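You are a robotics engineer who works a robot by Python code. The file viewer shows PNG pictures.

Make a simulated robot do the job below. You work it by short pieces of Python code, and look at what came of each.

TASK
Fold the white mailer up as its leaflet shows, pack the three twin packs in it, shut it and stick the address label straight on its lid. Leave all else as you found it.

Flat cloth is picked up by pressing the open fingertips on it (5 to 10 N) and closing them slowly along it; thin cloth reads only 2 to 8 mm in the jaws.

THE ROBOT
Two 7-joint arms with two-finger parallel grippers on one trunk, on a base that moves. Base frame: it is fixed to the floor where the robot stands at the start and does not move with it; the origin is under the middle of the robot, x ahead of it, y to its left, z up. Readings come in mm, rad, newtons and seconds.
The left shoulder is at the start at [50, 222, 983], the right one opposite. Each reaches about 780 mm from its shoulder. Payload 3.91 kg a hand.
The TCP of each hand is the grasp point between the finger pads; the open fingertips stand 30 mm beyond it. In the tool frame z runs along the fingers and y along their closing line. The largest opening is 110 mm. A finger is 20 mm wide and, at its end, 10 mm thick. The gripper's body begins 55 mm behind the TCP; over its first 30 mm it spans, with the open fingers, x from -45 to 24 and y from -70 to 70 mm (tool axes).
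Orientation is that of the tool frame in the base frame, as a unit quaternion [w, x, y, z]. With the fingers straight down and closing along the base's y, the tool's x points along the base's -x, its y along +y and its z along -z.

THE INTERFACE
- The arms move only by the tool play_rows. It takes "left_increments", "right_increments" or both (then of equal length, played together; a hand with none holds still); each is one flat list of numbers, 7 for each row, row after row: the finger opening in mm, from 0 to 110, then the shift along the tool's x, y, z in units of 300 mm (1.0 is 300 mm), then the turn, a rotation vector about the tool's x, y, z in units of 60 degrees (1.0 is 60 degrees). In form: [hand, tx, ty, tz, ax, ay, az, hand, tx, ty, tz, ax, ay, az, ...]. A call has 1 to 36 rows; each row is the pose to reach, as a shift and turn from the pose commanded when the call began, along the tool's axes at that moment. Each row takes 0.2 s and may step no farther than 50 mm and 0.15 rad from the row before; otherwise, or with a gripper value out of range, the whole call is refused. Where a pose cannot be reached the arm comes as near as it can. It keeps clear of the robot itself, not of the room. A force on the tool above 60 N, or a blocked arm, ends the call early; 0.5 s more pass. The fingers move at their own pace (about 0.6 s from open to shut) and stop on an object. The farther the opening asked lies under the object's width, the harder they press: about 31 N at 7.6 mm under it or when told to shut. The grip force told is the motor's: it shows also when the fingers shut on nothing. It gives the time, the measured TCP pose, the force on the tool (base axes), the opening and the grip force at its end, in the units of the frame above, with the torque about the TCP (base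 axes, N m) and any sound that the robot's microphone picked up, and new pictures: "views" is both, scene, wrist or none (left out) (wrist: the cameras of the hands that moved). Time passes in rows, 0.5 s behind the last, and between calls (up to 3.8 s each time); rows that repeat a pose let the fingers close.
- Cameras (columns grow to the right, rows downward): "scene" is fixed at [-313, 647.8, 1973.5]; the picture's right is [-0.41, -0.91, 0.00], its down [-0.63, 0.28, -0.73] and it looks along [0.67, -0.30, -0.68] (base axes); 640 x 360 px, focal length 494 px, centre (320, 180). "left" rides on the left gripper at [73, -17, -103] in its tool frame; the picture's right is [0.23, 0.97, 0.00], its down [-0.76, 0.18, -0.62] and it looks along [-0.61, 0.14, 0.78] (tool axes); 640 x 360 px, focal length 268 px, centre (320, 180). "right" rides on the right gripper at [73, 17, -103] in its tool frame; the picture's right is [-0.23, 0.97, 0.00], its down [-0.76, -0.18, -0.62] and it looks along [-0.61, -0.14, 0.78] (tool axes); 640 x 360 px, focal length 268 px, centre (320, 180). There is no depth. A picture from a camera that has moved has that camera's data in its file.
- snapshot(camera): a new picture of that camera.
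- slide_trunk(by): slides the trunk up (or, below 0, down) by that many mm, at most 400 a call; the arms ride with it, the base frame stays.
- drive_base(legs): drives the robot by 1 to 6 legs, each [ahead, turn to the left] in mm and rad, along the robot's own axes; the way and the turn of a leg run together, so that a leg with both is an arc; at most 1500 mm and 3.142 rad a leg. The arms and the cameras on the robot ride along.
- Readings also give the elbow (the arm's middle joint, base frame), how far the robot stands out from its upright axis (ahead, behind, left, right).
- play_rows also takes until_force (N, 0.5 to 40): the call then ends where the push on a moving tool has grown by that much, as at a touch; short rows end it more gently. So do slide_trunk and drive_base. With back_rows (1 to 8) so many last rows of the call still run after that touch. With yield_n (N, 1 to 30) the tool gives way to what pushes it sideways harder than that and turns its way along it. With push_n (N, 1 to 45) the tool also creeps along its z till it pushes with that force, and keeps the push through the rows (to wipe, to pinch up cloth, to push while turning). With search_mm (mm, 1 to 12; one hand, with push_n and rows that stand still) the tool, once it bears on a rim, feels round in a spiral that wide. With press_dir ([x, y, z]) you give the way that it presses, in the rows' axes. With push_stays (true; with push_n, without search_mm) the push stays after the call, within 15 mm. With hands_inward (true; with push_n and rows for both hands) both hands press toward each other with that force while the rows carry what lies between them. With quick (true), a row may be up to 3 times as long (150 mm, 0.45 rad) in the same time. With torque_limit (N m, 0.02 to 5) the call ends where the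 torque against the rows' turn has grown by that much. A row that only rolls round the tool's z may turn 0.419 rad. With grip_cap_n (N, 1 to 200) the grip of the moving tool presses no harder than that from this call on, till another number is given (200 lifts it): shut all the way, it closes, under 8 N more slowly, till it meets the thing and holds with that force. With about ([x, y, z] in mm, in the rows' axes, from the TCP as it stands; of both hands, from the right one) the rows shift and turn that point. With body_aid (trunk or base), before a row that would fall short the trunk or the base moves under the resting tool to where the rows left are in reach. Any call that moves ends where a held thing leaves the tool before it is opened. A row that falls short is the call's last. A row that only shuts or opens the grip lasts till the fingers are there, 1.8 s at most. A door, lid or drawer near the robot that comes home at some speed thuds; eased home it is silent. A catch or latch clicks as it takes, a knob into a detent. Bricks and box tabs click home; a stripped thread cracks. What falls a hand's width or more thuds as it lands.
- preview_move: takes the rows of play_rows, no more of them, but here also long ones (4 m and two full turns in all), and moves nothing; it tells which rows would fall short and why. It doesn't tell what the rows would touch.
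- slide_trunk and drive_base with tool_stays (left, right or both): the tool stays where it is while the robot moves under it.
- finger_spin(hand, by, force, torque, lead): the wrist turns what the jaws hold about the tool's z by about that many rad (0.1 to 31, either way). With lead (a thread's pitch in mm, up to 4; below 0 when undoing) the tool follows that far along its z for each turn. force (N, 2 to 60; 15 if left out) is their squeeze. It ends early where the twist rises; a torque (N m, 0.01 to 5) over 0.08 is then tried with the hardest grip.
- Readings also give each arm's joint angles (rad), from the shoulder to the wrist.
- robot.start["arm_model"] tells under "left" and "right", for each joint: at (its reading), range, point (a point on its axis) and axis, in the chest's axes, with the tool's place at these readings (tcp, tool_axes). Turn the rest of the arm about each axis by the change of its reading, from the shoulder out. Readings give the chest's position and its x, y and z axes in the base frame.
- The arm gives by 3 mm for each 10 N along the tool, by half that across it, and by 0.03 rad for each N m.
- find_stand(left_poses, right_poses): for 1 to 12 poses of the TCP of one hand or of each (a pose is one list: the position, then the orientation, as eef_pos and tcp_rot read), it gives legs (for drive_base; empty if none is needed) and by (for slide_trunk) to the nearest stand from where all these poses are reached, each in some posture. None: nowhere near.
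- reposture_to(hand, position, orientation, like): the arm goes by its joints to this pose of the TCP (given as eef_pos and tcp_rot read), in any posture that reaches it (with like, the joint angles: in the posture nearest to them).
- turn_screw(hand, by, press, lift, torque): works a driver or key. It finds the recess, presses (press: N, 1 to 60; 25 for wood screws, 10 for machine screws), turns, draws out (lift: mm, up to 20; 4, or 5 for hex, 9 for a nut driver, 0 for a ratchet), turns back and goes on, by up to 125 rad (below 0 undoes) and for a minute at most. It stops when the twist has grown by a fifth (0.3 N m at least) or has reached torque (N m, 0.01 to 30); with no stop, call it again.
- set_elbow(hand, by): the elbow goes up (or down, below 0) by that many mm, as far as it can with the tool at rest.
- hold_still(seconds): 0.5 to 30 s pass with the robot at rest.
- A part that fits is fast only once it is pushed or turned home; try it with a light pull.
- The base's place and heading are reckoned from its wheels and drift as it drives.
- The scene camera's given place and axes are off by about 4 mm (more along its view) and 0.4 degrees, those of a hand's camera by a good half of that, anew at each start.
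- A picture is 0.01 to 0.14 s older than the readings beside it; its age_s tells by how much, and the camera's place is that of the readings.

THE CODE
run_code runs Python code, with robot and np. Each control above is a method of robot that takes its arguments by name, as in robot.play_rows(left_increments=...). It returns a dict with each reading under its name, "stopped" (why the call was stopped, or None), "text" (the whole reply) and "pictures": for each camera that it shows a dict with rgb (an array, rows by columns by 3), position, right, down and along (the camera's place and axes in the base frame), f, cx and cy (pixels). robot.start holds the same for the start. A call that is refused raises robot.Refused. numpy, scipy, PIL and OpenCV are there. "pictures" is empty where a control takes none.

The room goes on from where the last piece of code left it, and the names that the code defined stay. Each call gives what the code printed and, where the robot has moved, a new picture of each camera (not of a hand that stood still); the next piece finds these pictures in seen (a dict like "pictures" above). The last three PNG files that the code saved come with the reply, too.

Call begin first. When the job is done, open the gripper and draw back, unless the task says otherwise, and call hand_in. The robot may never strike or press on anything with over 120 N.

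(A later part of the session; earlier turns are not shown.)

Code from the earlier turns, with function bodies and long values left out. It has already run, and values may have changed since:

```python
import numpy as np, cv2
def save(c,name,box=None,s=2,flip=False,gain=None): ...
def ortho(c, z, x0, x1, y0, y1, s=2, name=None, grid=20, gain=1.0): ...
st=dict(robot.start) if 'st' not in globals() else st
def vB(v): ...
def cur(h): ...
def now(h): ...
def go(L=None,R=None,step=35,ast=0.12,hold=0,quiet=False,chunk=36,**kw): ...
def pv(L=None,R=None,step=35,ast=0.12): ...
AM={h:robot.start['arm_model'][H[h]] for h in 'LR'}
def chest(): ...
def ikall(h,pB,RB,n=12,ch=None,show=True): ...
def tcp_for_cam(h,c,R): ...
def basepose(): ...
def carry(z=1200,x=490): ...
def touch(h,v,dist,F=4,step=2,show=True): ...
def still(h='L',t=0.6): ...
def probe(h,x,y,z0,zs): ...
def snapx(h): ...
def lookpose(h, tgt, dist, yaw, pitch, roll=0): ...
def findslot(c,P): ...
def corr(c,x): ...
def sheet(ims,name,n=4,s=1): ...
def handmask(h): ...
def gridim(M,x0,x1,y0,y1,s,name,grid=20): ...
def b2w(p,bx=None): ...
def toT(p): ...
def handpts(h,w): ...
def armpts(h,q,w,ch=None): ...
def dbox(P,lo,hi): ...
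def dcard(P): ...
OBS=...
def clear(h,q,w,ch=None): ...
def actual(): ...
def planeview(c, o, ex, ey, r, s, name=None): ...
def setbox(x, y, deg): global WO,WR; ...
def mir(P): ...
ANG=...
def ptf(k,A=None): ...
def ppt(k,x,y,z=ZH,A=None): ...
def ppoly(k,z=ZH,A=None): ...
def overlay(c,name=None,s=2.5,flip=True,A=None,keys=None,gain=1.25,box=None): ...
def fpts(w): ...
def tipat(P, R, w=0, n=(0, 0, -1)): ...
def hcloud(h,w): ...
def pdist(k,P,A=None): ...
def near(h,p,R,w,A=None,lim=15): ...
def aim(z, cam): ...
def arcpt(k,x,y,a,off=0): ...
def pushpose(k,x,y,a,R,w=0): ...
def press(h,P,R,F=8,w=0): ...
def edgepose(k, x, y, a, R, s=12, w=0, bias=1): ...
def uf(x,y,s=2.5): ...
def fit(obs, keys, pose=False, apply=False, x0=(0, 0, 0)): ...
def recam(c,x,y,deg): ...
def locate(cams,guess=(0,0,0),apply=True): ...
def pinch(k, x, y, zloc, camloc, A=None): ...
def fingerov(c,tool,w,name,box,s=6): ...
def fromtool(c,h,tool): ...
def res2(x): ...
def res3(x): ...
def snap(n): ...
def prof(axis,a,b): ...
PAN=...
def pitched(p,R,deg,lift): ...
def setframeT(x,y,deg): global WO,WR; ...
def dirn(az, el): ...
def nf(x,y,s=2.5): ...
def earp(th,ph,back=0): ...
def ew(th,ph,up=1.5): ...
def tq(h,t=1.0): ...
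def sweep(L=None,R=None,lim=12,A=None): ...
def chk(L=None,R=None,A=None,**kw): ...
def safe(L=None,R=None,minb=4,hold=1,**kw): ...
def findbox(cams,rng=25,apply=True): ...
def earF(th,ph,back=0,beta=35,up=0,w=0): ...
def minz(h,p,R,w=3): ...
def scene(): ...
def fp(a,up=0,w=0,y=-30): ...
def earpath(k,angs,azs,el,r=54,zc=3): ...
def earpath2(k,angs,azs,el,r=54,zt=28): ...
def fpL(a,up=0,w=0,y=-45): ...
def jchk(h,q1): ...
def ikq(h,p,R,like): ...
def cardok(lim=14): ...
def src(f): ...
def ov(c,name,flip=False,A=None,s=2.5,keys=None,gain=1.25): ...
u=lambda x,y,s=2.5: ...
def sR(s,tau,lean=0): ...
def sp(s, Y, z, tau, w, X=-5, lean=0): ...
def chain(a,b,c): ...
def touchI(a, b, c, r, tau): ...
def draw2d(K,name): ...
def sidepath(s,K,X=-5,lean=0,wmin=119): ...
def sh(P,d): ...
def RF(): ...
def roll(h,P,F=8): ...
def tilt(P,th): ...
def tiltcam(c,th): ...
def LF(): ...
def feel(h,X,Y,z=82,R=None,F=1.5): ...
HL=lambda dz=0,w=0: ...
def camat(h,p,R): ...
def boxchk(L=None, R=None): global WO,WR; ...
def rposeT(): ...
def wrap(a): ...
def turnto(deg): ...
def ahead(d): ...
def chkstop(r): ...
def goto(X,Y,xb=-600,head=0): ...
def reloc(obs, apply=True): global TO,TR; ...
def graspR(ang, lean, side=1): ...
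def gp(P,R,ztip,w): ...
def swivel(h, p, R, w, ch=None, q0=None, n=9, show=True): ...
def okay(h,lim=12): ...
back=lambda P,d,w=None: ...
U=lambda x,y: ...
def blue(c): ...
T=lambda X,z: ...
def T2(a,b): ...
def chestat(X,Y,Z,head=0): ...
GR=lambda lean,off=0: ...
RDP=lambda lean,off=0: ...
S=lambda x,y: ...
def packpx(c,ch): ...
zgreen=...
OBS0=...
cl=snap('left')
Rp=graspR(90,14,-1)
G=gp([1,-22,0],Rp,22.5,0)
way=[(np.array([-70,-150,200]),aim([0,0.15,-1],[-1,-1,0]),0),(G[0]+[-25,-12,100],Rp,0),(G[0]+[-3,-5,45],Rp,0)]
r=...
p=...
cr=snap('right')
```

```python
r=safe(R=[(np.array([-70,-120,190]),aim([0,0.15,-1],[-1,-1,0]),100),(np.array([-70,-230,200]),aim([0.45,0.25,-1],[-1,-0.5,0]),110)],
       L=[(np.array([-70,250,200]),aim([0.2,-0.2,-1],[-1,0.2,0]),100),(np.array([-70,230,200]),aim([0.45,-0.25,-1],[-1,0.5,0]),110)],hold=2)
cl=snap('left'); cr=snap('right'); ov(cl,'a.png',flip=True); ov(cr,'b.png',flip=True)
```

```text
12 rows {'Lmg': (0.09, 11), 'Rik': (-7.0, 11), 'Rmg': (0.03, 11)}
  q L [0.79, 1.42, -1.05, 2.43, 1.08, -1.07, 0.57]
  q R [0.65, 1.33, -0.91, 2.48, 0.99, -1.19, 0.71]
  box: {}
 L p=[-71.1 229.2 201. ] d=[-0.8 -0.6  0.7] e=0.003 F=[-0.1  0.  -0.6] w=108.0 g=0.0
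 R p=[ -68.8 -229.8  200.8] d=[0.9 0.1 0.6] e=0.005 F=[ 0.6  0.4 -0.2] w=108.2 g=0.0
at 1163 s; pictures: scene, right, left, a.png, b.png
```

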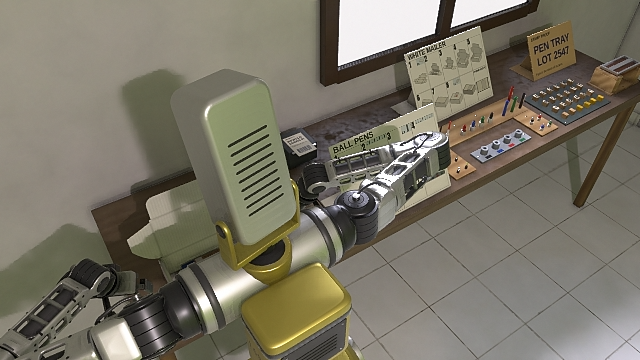

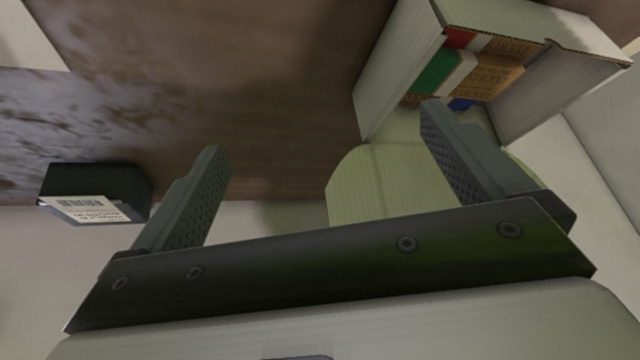

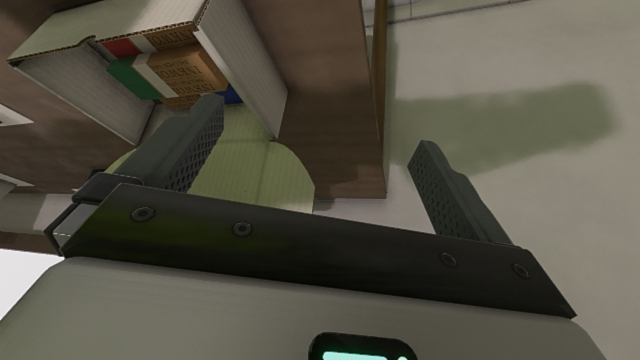

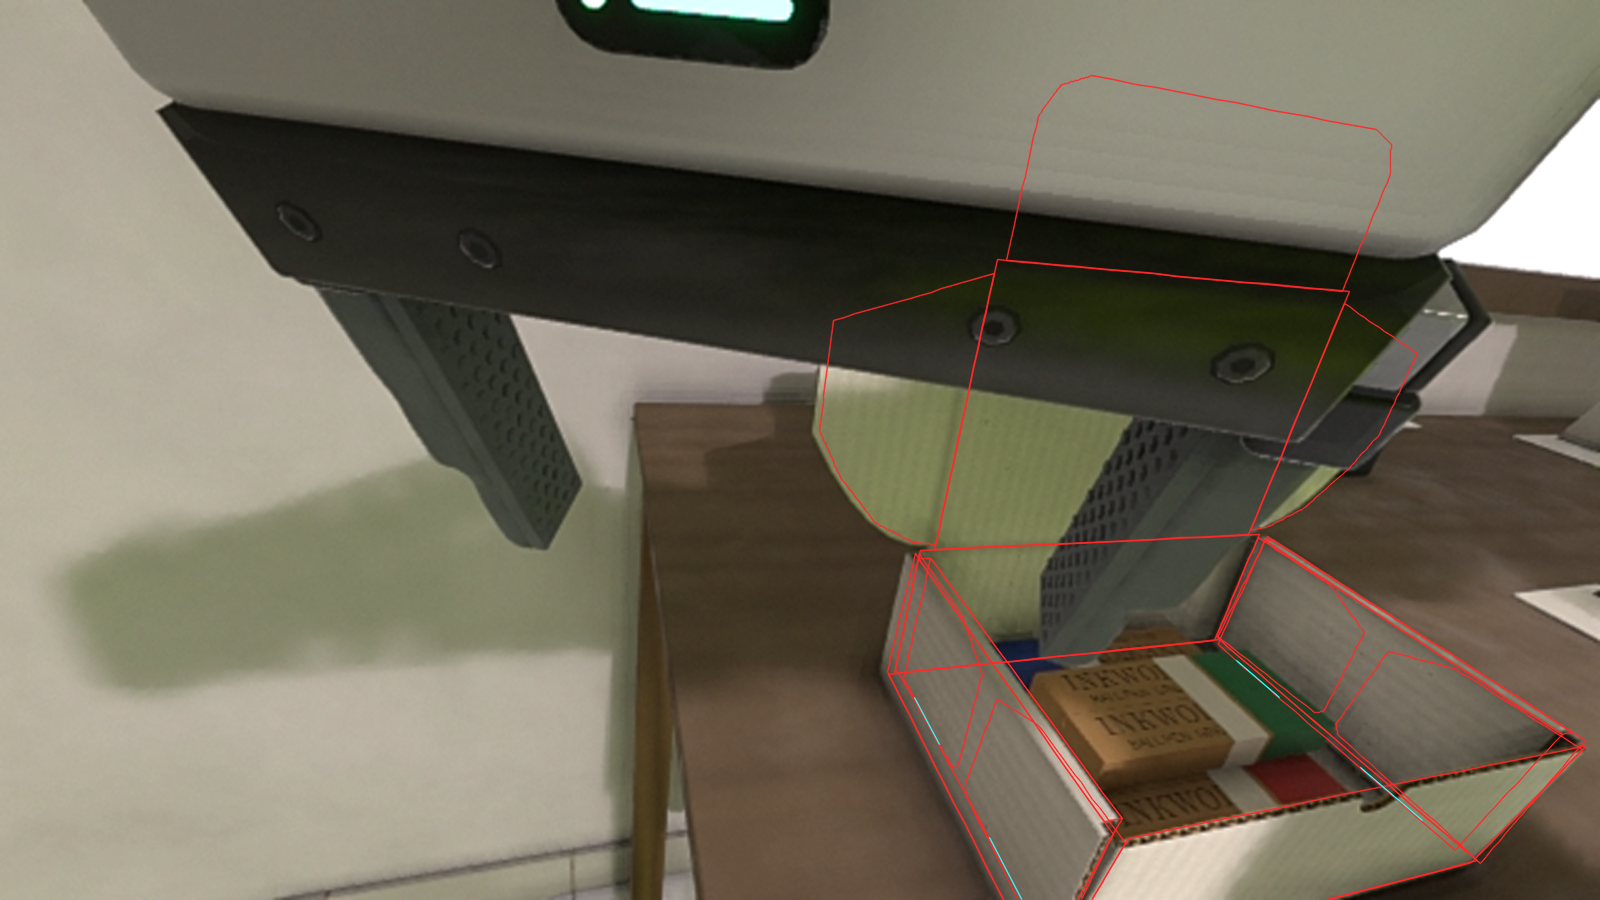

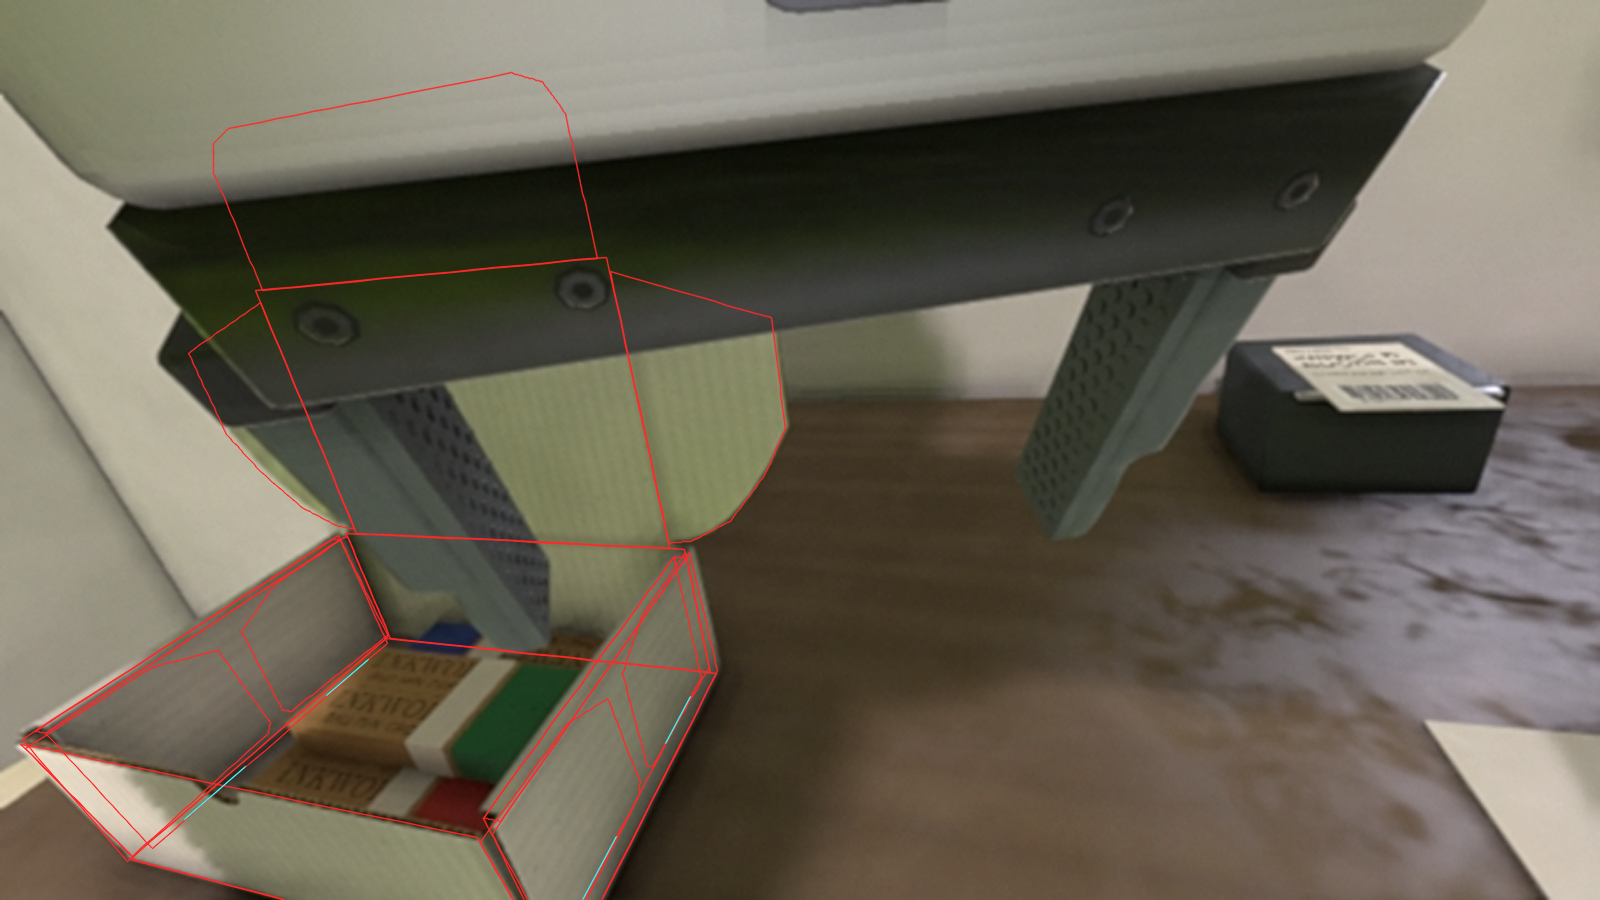

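```python
print(PAN.keys()); print({k:PAN[k] for k in ['lid','T','Wl','Wr']}); print(ANG)
s=scene(); save(s,'s.png',s=2)
ov(snap('left'),'l.png',s=2); ov(snap('right'),'r.png',s=2)
print(now('L'),now('R'),chest())
print(list(OBS.keys()), list(OBS0.keys()))
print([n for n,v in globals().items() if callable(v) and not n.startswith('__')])
```

```text
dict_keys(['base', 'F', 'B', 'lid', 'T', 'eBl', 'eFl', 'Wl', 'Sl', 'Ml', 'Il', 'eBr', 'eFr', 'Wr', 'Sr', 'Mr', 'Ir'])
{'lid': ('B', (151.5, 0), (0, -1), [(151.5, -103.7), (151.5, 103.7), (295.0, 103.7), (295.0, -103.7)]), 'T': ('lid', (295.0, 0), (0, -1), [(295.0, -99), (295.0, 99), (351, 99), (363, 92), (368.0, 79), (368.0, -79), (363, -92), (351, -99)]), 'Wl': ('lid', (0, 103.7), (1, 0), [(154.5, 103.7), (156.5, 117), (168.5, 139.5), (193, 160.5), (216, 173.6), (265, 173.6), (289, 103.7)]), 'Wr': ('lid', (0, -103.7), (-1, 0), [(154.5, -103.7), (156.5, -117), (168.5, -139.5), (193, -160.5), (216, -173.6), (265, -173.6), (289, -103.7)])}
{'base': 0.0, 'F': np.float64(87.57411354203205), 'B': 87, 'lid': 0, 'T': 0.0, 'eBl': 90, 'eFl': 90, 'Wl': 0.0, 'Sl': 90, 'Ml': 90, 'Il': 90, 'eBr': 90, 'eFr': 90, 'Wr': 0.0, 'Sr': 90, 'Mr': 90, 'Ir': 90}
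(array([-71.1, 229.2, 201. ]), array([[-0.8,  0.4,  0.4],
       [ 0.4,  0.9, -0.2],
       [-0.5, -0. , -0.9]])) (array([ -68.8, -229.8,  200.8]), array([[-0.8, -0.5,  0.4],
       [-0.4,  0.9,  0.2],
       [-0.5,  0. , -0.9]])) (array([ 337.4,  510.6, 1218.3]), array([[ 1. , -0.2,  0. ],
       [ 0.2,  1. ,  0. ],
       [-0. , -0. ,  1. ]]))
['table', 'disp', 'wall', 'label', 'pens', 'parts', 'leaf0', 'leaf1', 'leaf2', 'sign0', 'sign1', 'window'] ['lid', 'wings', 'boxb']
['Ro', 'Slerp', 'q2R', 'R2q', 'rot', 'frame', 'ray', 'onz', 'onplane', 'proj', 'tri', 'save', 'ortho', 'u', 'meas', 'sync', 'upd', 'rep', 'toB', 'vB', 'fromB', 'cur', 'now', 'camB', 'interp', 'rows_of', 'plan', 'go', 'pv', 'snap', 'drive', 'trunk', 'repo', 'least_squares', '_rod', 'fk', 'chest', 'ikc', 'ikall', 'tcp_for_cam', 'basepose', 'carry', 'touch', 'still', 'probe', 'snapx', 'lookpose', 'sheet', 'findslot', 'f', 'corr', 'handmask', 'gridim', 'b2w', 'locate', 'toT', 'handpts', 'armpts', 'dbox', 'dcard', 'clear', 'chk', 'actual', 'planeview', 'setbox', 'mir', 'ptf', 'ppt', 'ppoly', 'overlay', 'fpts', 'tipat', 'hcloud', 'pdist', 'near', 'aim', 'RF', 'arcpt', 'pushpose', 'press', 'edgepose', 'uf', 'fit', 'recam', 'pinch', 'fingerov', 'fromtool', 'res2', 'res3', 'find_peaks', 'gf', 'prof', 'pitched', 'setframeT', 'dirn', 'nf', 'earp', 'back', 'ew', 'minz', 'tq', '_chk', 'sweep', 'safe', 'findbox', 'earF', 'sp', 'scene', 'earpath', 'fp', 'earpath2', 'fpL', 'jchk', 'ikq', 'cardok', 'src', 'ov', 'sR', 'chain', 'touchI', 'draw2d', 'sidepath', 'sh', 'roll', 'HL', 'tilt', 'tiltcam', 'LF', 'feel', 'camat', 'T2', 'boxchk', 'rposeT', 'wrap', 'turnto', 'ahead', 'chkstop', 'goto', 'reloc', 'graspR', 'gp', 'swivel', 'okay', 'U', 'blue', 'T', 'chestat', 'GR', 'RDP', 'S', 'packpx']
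at 1163 s; pictures: s.png, l.png, r.png
```

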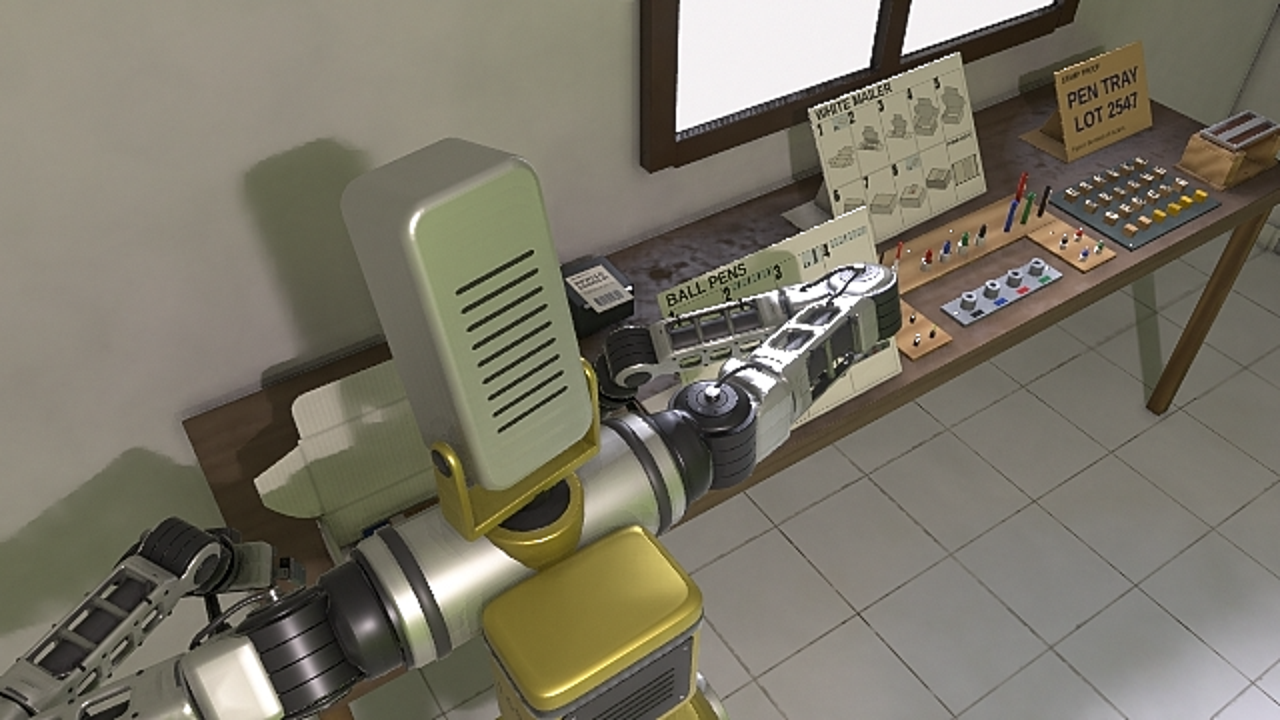

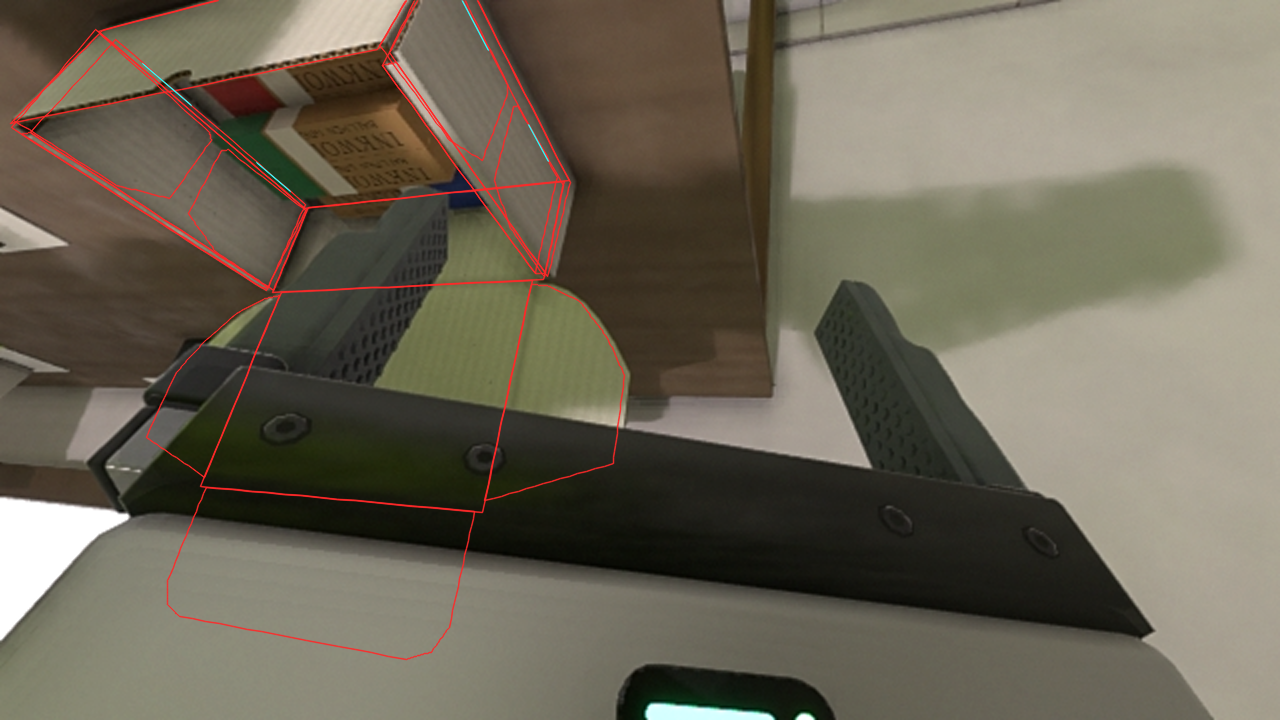

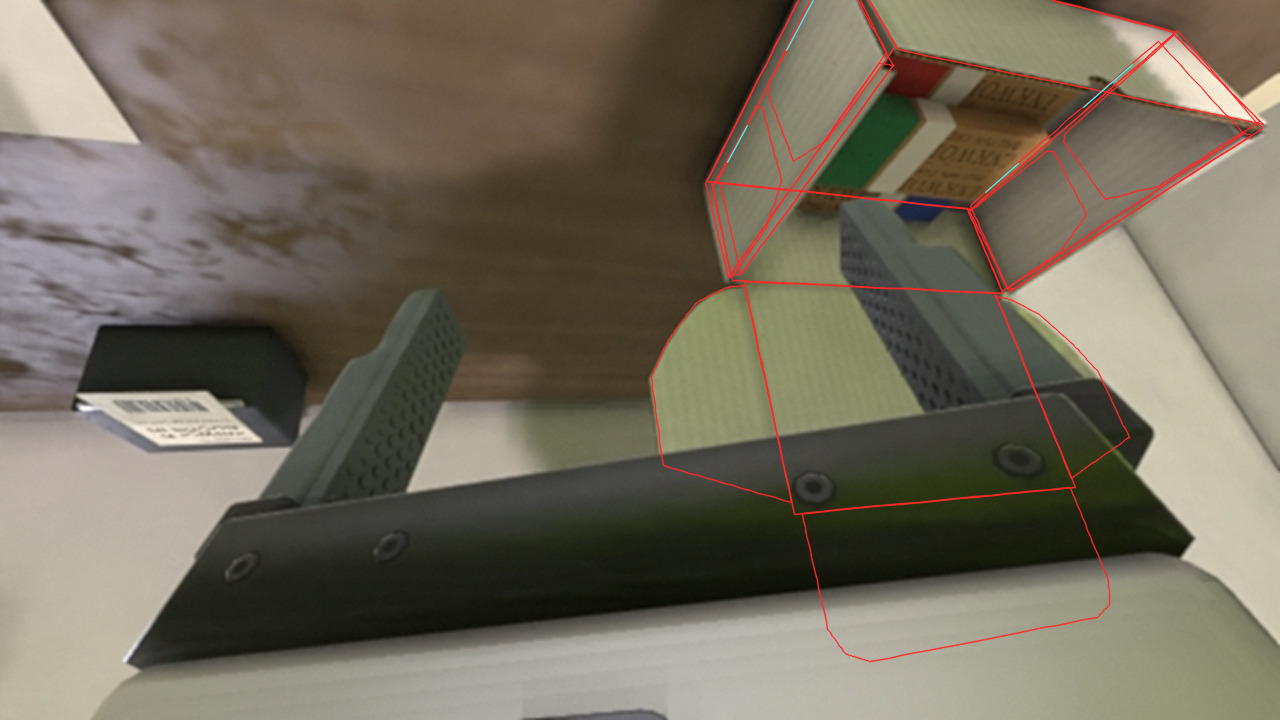

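```python
def holdP(s,w,ztip=32,Xt=-28,pit=25,dy=0):
    z=np.array([np.sin(np.radians(pit)),0,-np.cos(np.radians(pit))]); R=aim(z,[-1,0,0])
    return (np.array([Xt,s*112.5+dy,ztip])-30*z,R,w)
def wingP(s,a,w,lean=42,d=32,x=222,out=0,A0=None):
    k='Wl' if s>0 else 'Wr'; A=dict(A0 or ANG); A[k]=a; l=np.radians(lean)
    z=np.array([-np.cos(l),-s*np.sin(l),0]); tip=np.array([x,s*(103.7+d),0]); t=tip-(30+out)*z
    p,R=pinch(k,t[0],t[1],z,[-np.sin(l),s*np.cos(l),0],A); return (p,R,w)
for a in (0,45,90,130):
    P=wingP(1,a,0); A=dict(ANG); A['Wl']=a
    print(a,P[0].round(),P[1][:,2].round(2),P[1][:,0].round(2),near('L',P[0],P[1],3,A,lim=25))
H1=holdP(-1,30); print(H1, near('R',*H1,lim=25))
Lc=(*cur('L'),108); Rc=(*cur('R'),108)
print(chk(R=[back(H1,90,40),H1]))
print(chk(L=[wingP(1,0,40,out=80),wingP(1,0,40)]+[wingP(1,a,0) for a in range(0,131,10)],R=[back(H1,90,40),H1]+[H1]*14))
```

```text
0 [ 82. 156. 172.] [-0.  -0.7 -0.7] [-0.   0.7 -0.7] {'lid:f': 23, 'Wl:f': 0}
45 [ 46. 141. 174.] [ 0.4 -0.5 -0.8] [-0.6  0.5 -0.6] {'lid:f': 23, 'Wl:f': 0}
90 [ 30. 104. 175.] [ 0.6 -0.  -0.8] [-0.8  0.  -0.6] {'lid:f': 23, 'Wl:f': 0}
130 [ 43.  70. 174.] [ 0.5  0.4 -0.8] [-0.6 -0.5 -0.6] {'lid:f': 10, 'lid:BODY': 13, 'T:BODY': 12, 'Wl:f': 0}
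(array([ -40.7, -112.5,   59.2]), array([[-0.9,  0. ,  0.4],
       [ 0. ,  1. ,  0. ],
       [-0.4,  0. , -0.9]]), 30) {'base:f': 25, 'F:f': 13, 'F:BODY': 20, 'eFr:f': 13, 'eFr:BODY': 22, 'Sr:f': 10, 'Sr:BODY': 21, 'Mr:f': 10, 'Mr:BODY': 23, 'Ir:f': 10, 'Ir:BODY': 23}
7 rows {'Rik': (-7.0, 0), 'Rmg': (0.03, 0), 'RtableF': (28.0, 6)}
  q R [0.46, 0.57, -1.13, 2.06, 0.25, -1.56, 1.22]
  box: {'R Mr:f': (10, 1.0), 'R Ir:f': (10, 1.0), 'R Sr:f': (10, 1.0)}
{'Rik': (-7.0, 0), 'Rmg': (0.03, 0), 'Rcard': (136.0, 3), 'RtableF': (28.0, 6), 'Rtable': (99.0, 6), 'Rdisp': (367.0, 0), 'Rwall': (501.0, 6), 'Rlabel': (347.0, 0), 'Rpens': (489.0, 0), 'Rparts': (430.0, 0), 'Rleaf0': (642.0, 0), 'Rleaf1': (638.0, 0), 'Rleaf2': (661.0, 0), 'Rsign0': (1178.0, 0), 'Rsign1': (1178.0, 0), 'Rwindow': (634.0, 0), 'LR': (204.0, 3), 'box': {'R Mr:f': (10, 1.0), 'R Ir:f': (10, 1.0), 'R Sr:f': (10, 1.0)}}
40 rows {'Lmg': (0.03, 37), 'Rik': (-7.0, 1), 'Rmg': (0.03, 0), 'RtableF': (28.0, 39), 'LR': (-4.0, 39)}
  q L [1.13, 0.26, -1.48, 1.76, 0.53, -1.98, 1.97]
  q R [0.03, 0.23, -0.62, 2.06, -0.07, -1.6, 0.68]
  box: {'L Wl:f': (-1, 0.37), 'L lid:f': (11, 1.0), 'L T:BODY': (12, 1.0), 'R Mr:f': (10, 0.35), 'R Ir:f': (10, 0.35), 'R Sr:f': (10, 0.35)}
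{'Lik': (-0.0, 39), 'Lmg': (0.03, 37), 'Lcard': (378.0, 39), 'LtableF': (142.0, 12), 'Ltable': (179.0, 39), 'Ldisp': (486.0, 39), 'Lwall': (320.0, 9), 'Llabel': (485.0, 39), 'Lpens': (852.0, 39), 'Lparts': (846.0, 39), 'Lleaf0': (964.0, 39), 'Lleaf1': (965.0, 39), 'Lleaf2': (976.0, 39), 'Lsign0': (1598.0, 39), 'Lsign1': (1603.0, 39), 'Lwindow': (769.0, 39), 'Rik': (-7.0, 1), 'Rmg': (0.03, 0), 'Rcard': (153.0, 0), 'RtableF': (28.0, 39), 'Rtable': (99.0, 39), 'Rdisp': (354.0, 0), 'Rwall': (501.0, 39), 'Rlabel': (333.0, 0), 'Rpens': (499.0, 0), 'Rparts': (436.0, 0), 'Rleaf0': (654.0, 0), 'Rleaf1': (648.0, 0), 'Rleaf2': (671.0, 0), 'Rsign0': (1178.0, 0), 'Rsign1': (1177.0, 0), 'Rwindow': (620.0, 0), 'LR': (-4.0, 39), 'box': {'L Wl:f': (-1, 0.37), 'L lid:f': (11, 1.0), 'L T:BODY': (12, 1.0), 'R Mr:f': (10, 0.35), 'R Ir:f': (10, 0.35), 'R Sr:f': (10, 0.35)}}
at 1163 s; pictures: none, as the robot has not moved
```

```python
def frontP(s,w,Yt=48,ztip=42,lean=38,out=0,dx=0):
    l=np.radians(lean); z=np.array([np.cos(l),-s*np.sin(l),0]); t=np.array([-74-ztip,s*Yt,0])-(30+out)*z
    p,R=pinch('F',t[0],t[1],z,[np.sin(l),s*np.cos(l),0]); return (p+[dx,0,0],R,w)
def short(o): return {k:v for k,v in o.items() if k=='box' or k[1:] in('ik','mg') or v[0]<60}
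H1=frontP(-1,30); print(H1, near('R',*H1,lim=25))
o=chk(R=[back(H1,90,40),H1])
o=chk(L=[wingP(1,0,40,out=80),wingP(1,0,40)]+[wingP(1,a,0) for a in range(0,131,10)],R=[back(H1,90,40),H1]+[H1]*14); print(short(o))
```

```text
(array([-76.8, -66.5,  67.1]), array([[ 0. , -1. ,  0. ],
       [-0.8,  0. ,  0.6],
       [-0.6, -0. , -0.8]]), 30) {'F:f': 13, 'F:BODY': 16, 'eFr:f': 19, 'eFr:BODY': 19, 'Sr:f': 20, 'Sr:BODY': 16, 'Mr:f': 15, 'Mr:BODY': 16, 'Ir:f': 15, 'Ir:BODY': 18}
13 rows {'Rmg': (0.03, 0), 'RtableF': (36.0, 12)}
  q R [1.2, 0.79, -1.95, 1.98, 1.19, -0.46, -0.3]
  box: {}
40 rows {'Lmg': (0.03, 37), 'Rmg': (0.03, 0), 'RtableF': (36.0, 12), 'LR': (41.0, 39)}
  q L [1.13, 0.26, -1.48, 1.76, 0.53, -1.98, 1.97]
  q R [0.9, 0.84, -1.59, 1.98, 1.18, -0.66, -0.45]
  box: {'L Wl:f': (-1, 0.37), 'L lid:f': (11, 1.0), 'L T:BODY': (12, 1.0)}
{'Lik': (-0.0, 39), 'Lmg': (0.03, 37), 'Rik': (-1.0, 0), 'Rmg': (0.03, 0), 'RtableF': (36.0, 12), 'LR': (41.0, 39), 'box': {'L Wl:f': (-1, 0.37), 'L lid:f': (11, 1.0), 'L T:BODY': (12, 1.0)}}
at 1163 s; pictures: none, as the robot has not moved
```

```python
print(AM['L']['range'].round(2).tolist())
pv(L=[wingP(1,0,40,out=80),wingP(1,0,40)]+[wingP(1,a,0) for a in range(0,131,10)],R=[back(H1,90,40),H1]+[H1]*14)
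r=safe(L=[wingP(1,0,40,out=75)],R=[back(H1,75,36)],hold=2)
ov(snap('left'),'l.png',s=2); ov(snap('right'),'r.png',s=2)
```

```text
[[-1.15, 2.97], [-0.4, 2.57], [-2.57, 2.57], [0.03, 2.51], [-2.86, 2.86], [-2.01, 2.01], [-3.0, 3.0]]
36 rows: every row is in reach
10 rows {'Lmg': (0.16, 0), 'Rmg': (0.03, 0)}
  q L [1.04, 0.81, -0.94, 1.34, 1.87, -1.48, -1.18]
  q R [1.51, 0.97, -2.13, 2.15, 1.45, -0.45, -0.47]
  box: {}
 L p=[ 84.8 206.5 228. ] d=[-0.4  0.4  0.2] e=0.006 F=[0.4 0.1 0. ] w=39.9 g=0.1
 R p=[ -78.2 -112.2  124.6] d=[ 0.8  0.3 -1.1] e=0.003 F=[ 0.4 -0.4  0.4] w=36.0 g=0.1
at 1166 s; pictures: scene, right, left, l.png, r.png
```

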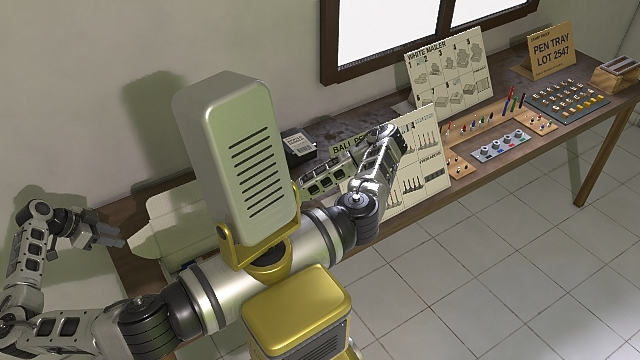

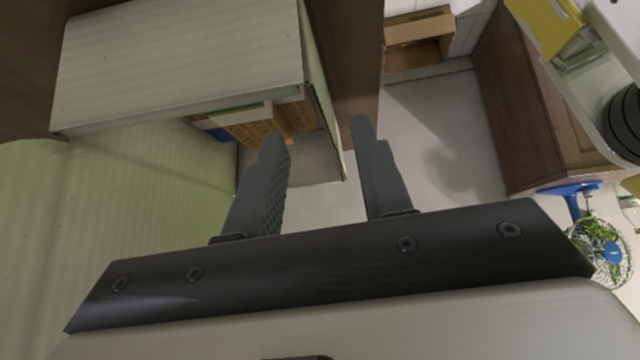

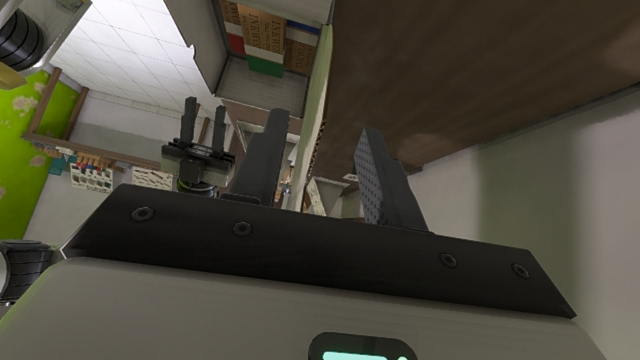

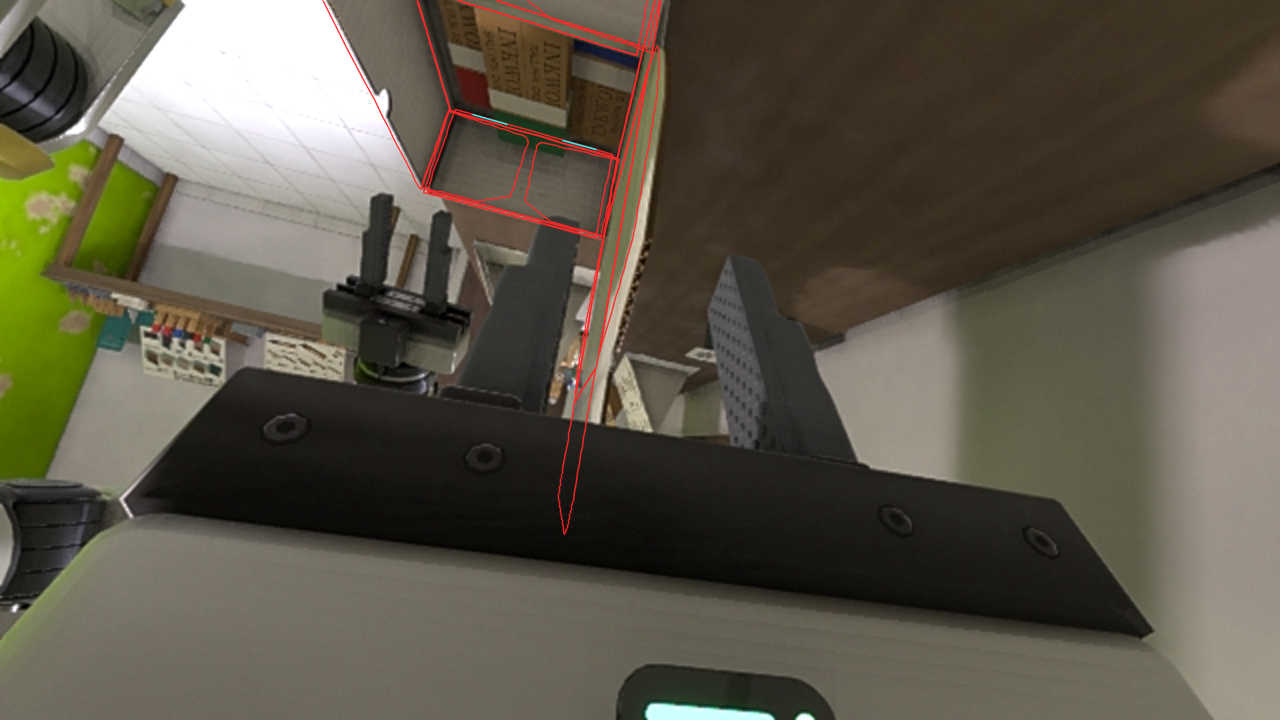

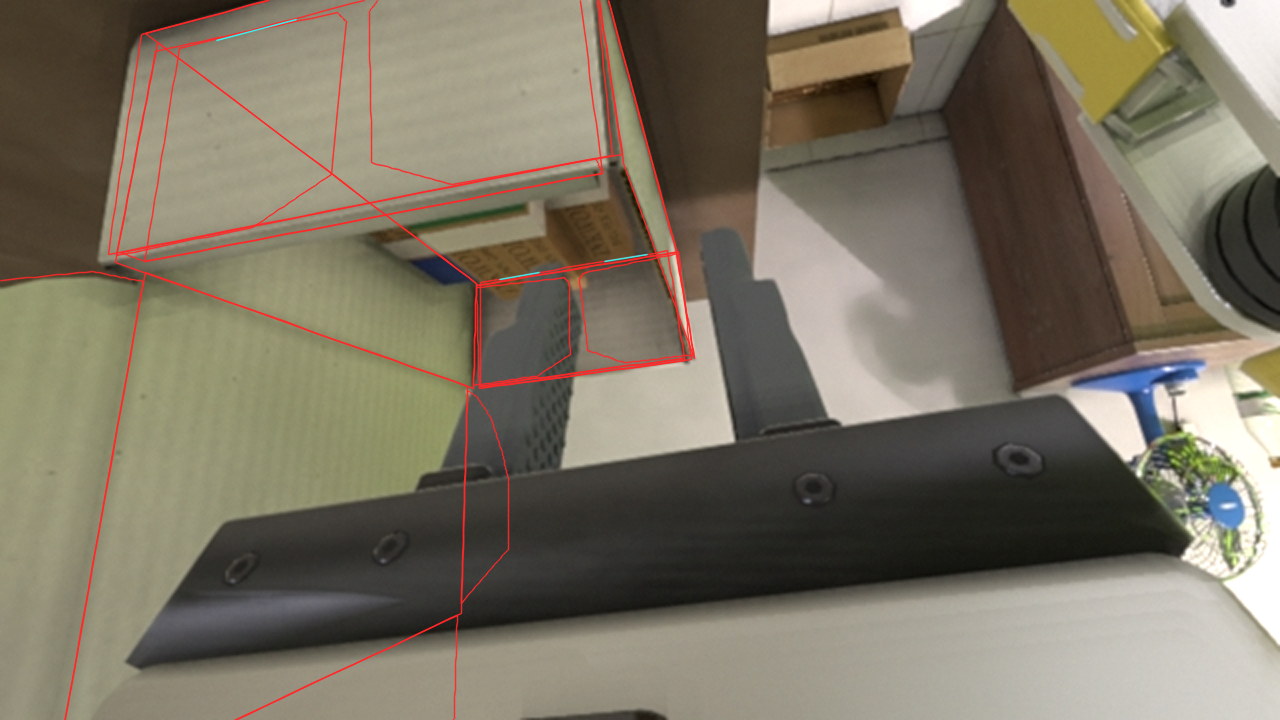

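```python
H1=frontP(-1,30)
r=go(R=[H1],step=12,hold=2,until_force=5)
H1c=frontP(-1,0)
r=go(R=[H1c],hold=4)
r=go(L=[wingP(1,0,30)],step=12,hold=2,until_force=4)
```

```text
R p=[-75.8 -65.8  68.7] d=[0.7 0.5 1.1] e=0.003 F=[-0.9 -0.3  0.1] w=30.1 g=0.2
 R p=[-76.2 -66.3  67. ] d=[ 0.4  0.1 -0.1] e=0.004 F=[-0.9 -0.7 -0.2] w=2.8 g=31.0
 L p=[ 85.3 154.9 170.9] d=[ 2.  -0.6 -0.8] e=0.003 F=[ 0.5 -0.2  0.2] w=29.9 g=0.0
at 1174 s; pictures: scene, right, left
```

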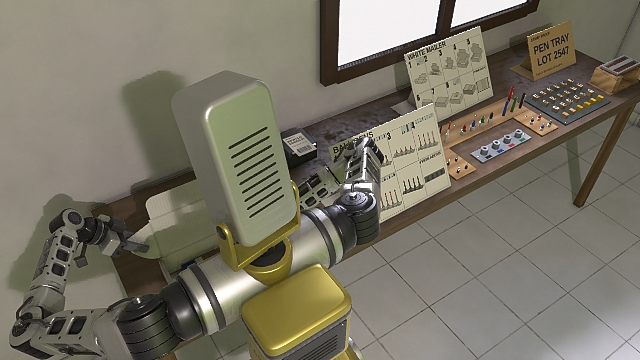

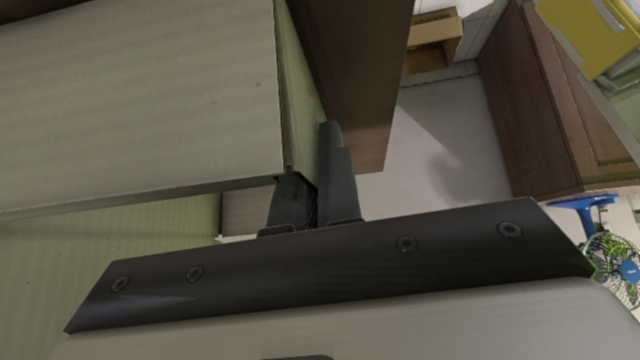

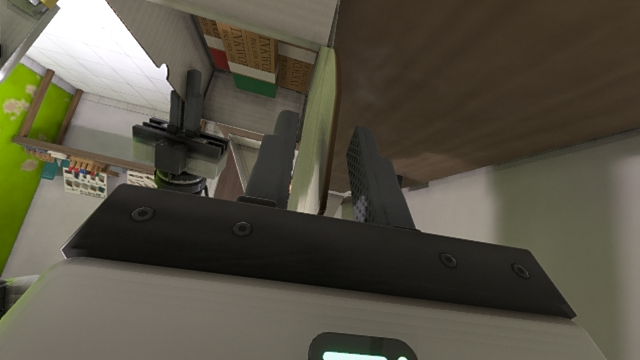

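```python
r=go(L=[wingP(1,0,0)],hold=4); tq('L',0.5)
for a0,a1 in ((0,30),(30,60)):
    r=go(L=[wingP(1,a,0) for a in range(a0+5,a1+1,5)],step=12,ast=0.09,hold=2); tq('L',0.5); print('   R',vB(st['right_contact_force']),vB(st['right_ft_torque']))
ov(snap('left'),'l.png',s=2,A=dict(ANG,Wl=60))
```

```text
L p=[ 82.8 156.6 171. ] d=[ 0.3  0.6 -0.7] e=0.007 F=[-0.6 -1.3  0.9] w=2.2 g=31.1
t 1175.5 F [0.7 0.1 2.2] T [0.004, 0.03, -0.01]
 L p=[ 56.6 149.9 173. ] d=[ 0.2  1.1 -0.4] e=0.006 F=[ 1.3  0.7 -2. ] w=2.4 g=31.2
t 1177.7 F [ 1.   1.6 -1.5] T [0.178, -0.096, 0.0]
   R [-1.5 -1.3 -0.1] [ 0.1 -0.1  0.1]
 L p=[ 37.1 129.5 174.4] d=[-0.3 -0.2 -0. ] e=0.008 F=[ 1.6  1.3 -1.1] w=2.2 g=30.8
t 1180.1 F [ 1.8  1.6 -0.7] T [0.014, -0.113, 0.04]
   R [-1.5 -1.9  0.7] [ 0.1 -0.   0.1]
at 1180 s; pictures: scene, left, l.png
```

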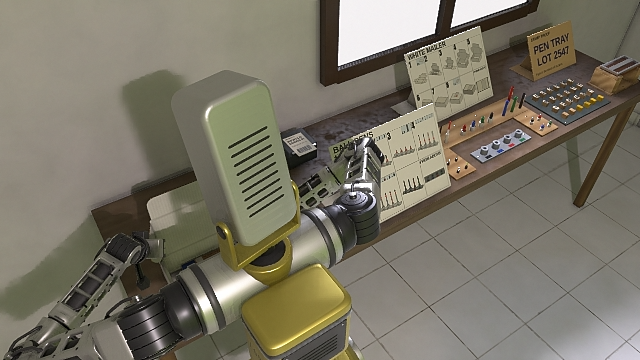

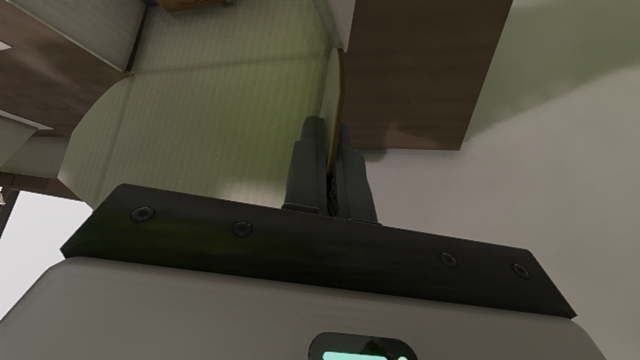

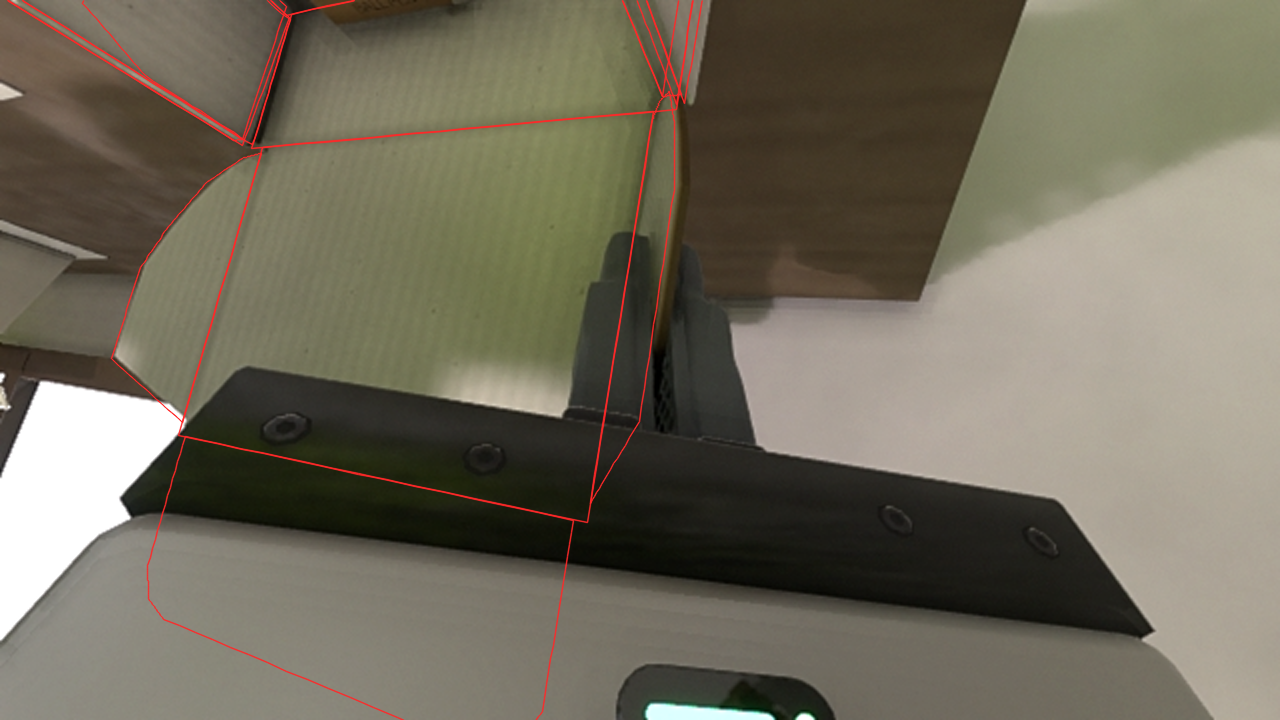

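```python
for a0,a1 in ((60,95),(95,120)):
    r=go(L=[wingP(1,a,0) for a in range(a0+5,a1+1,5)],step=12,ast=0.09,hold=1); print('   R',vB(st['right_contact_force']),vB(st['right_ft_torque']), 'TL',vB(st['left_ft_torque']))
    if np.linalg.norm(st['left_contact_force'])>8: raise RuntimeError('force')
actual()
r=go(L=[wingP(1,a,0) for a in (124,128,131)],step=12,ast=0.09,hold=2); tq('L',2.0); actual()
ov(snap('left'),'l.png',s=2,A=dict(ANG,Wl=131))
r=go(L=[wingP(1,a,0) for a in (125,120,115,110,105,100,97)],step=12,ast=0.09,hold=2); tq('L',0.5)
```

```text
L p=[ 29.9 100.6 174.9] d=[-0.5  1.   0.1] e=0.007 F=[ 1.5  0.7 -0.3] w=2.2 g=31.3
   R [-1.6 -1.7 -0.9] [0.1 0.  0.2] TL [ 0.  -0.1 -0.1]
 L p=[ 36.6  77.  175.5] d=[-0.8 -0.7  1.1] e=0.005 F=[ 2.4  2.5 -1.9] w=2.2 g=31.3
   R [-1.6 -2.6  0.7] [ 0.1 -0.   0. ] TL [ 0.1 -0.1 -0.1]
L {} [0.75, 0.255, -1.091, 1.888, 0.082, -2.004, 1.459] elbow [-206.7  371.4  228.7]
R {'tableF': 37, 'table': 76} [1.269, 0.775, -2.03, 1.991, 1.164, -0.421, -0.241] elbow [-176.6 -327.   360.3]
 L p=[ 42.3  69.3 174.8] d=[-0.6 -0.2  0.5] e=0.004 F=[-0.3  0.8 -0.6] w=2.2 g=31.4
t 1186.5 F [-0.7 -0.7 -0.2] T [0.041, 0.004, -0.07]
L {} [1.094, 0.251, -1.433, 1.749, 0.494, -2.007, 1.941] elbow [-150.3  371.8  303.4]
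R {'tableF': 37, 'table': 76} [1.267, 0.773, -2.026, 1.99, 1.162, -0.424, -0.234] elbow [-180.7 -324.2  359.2]
 L p=[ 30.3  96.4 175.8] d=[-0.4 -0.6  0.7] e=0.003 F=[-0.2  0.   1. ] w=2.2 g=30.4
t 1189.1 F [0.2 0.2 0.2] T [0.031, -0.065, 0.0]
at 1189 s; pictures: scene, left, l.png
```

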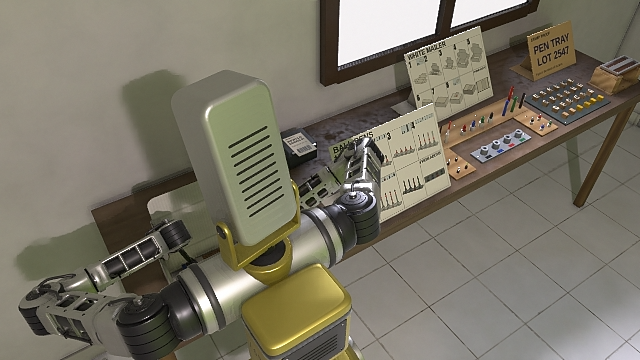

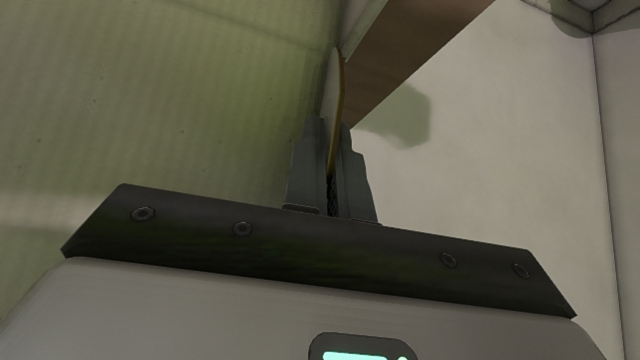

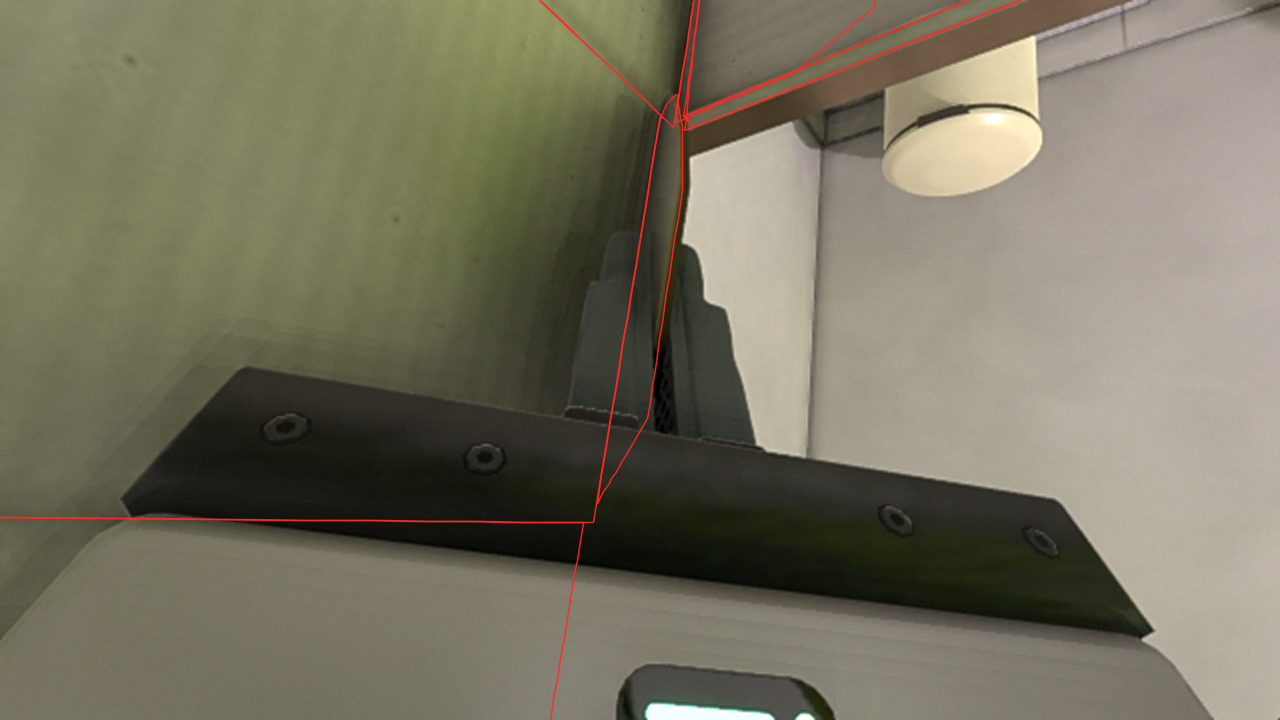

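```python
r=go(L=[wingP(1,97,24)],hold=3)
r=go(L=[wingP(1,96,26,out=75)],step=15,hold=2)
cl=snap('left'); ov(cl,'l.png',s=2,A=dict(ANG,Wl=95))
```

```text
L p=[ 30.4  97.9 173.9] d=[-0.3  0.4 -0.6] e=0.004 F=[0.3 0.8 0.5] w=24.3 g=0.0
 L p=[-15.7  93.8 233.8] d=[0.3 0.6 0.5] e=0.004 F=[-0.6 -0.3  0.6] w=25.2 g=0.0
at 1192 s; pictures: scene, left, l.png
```

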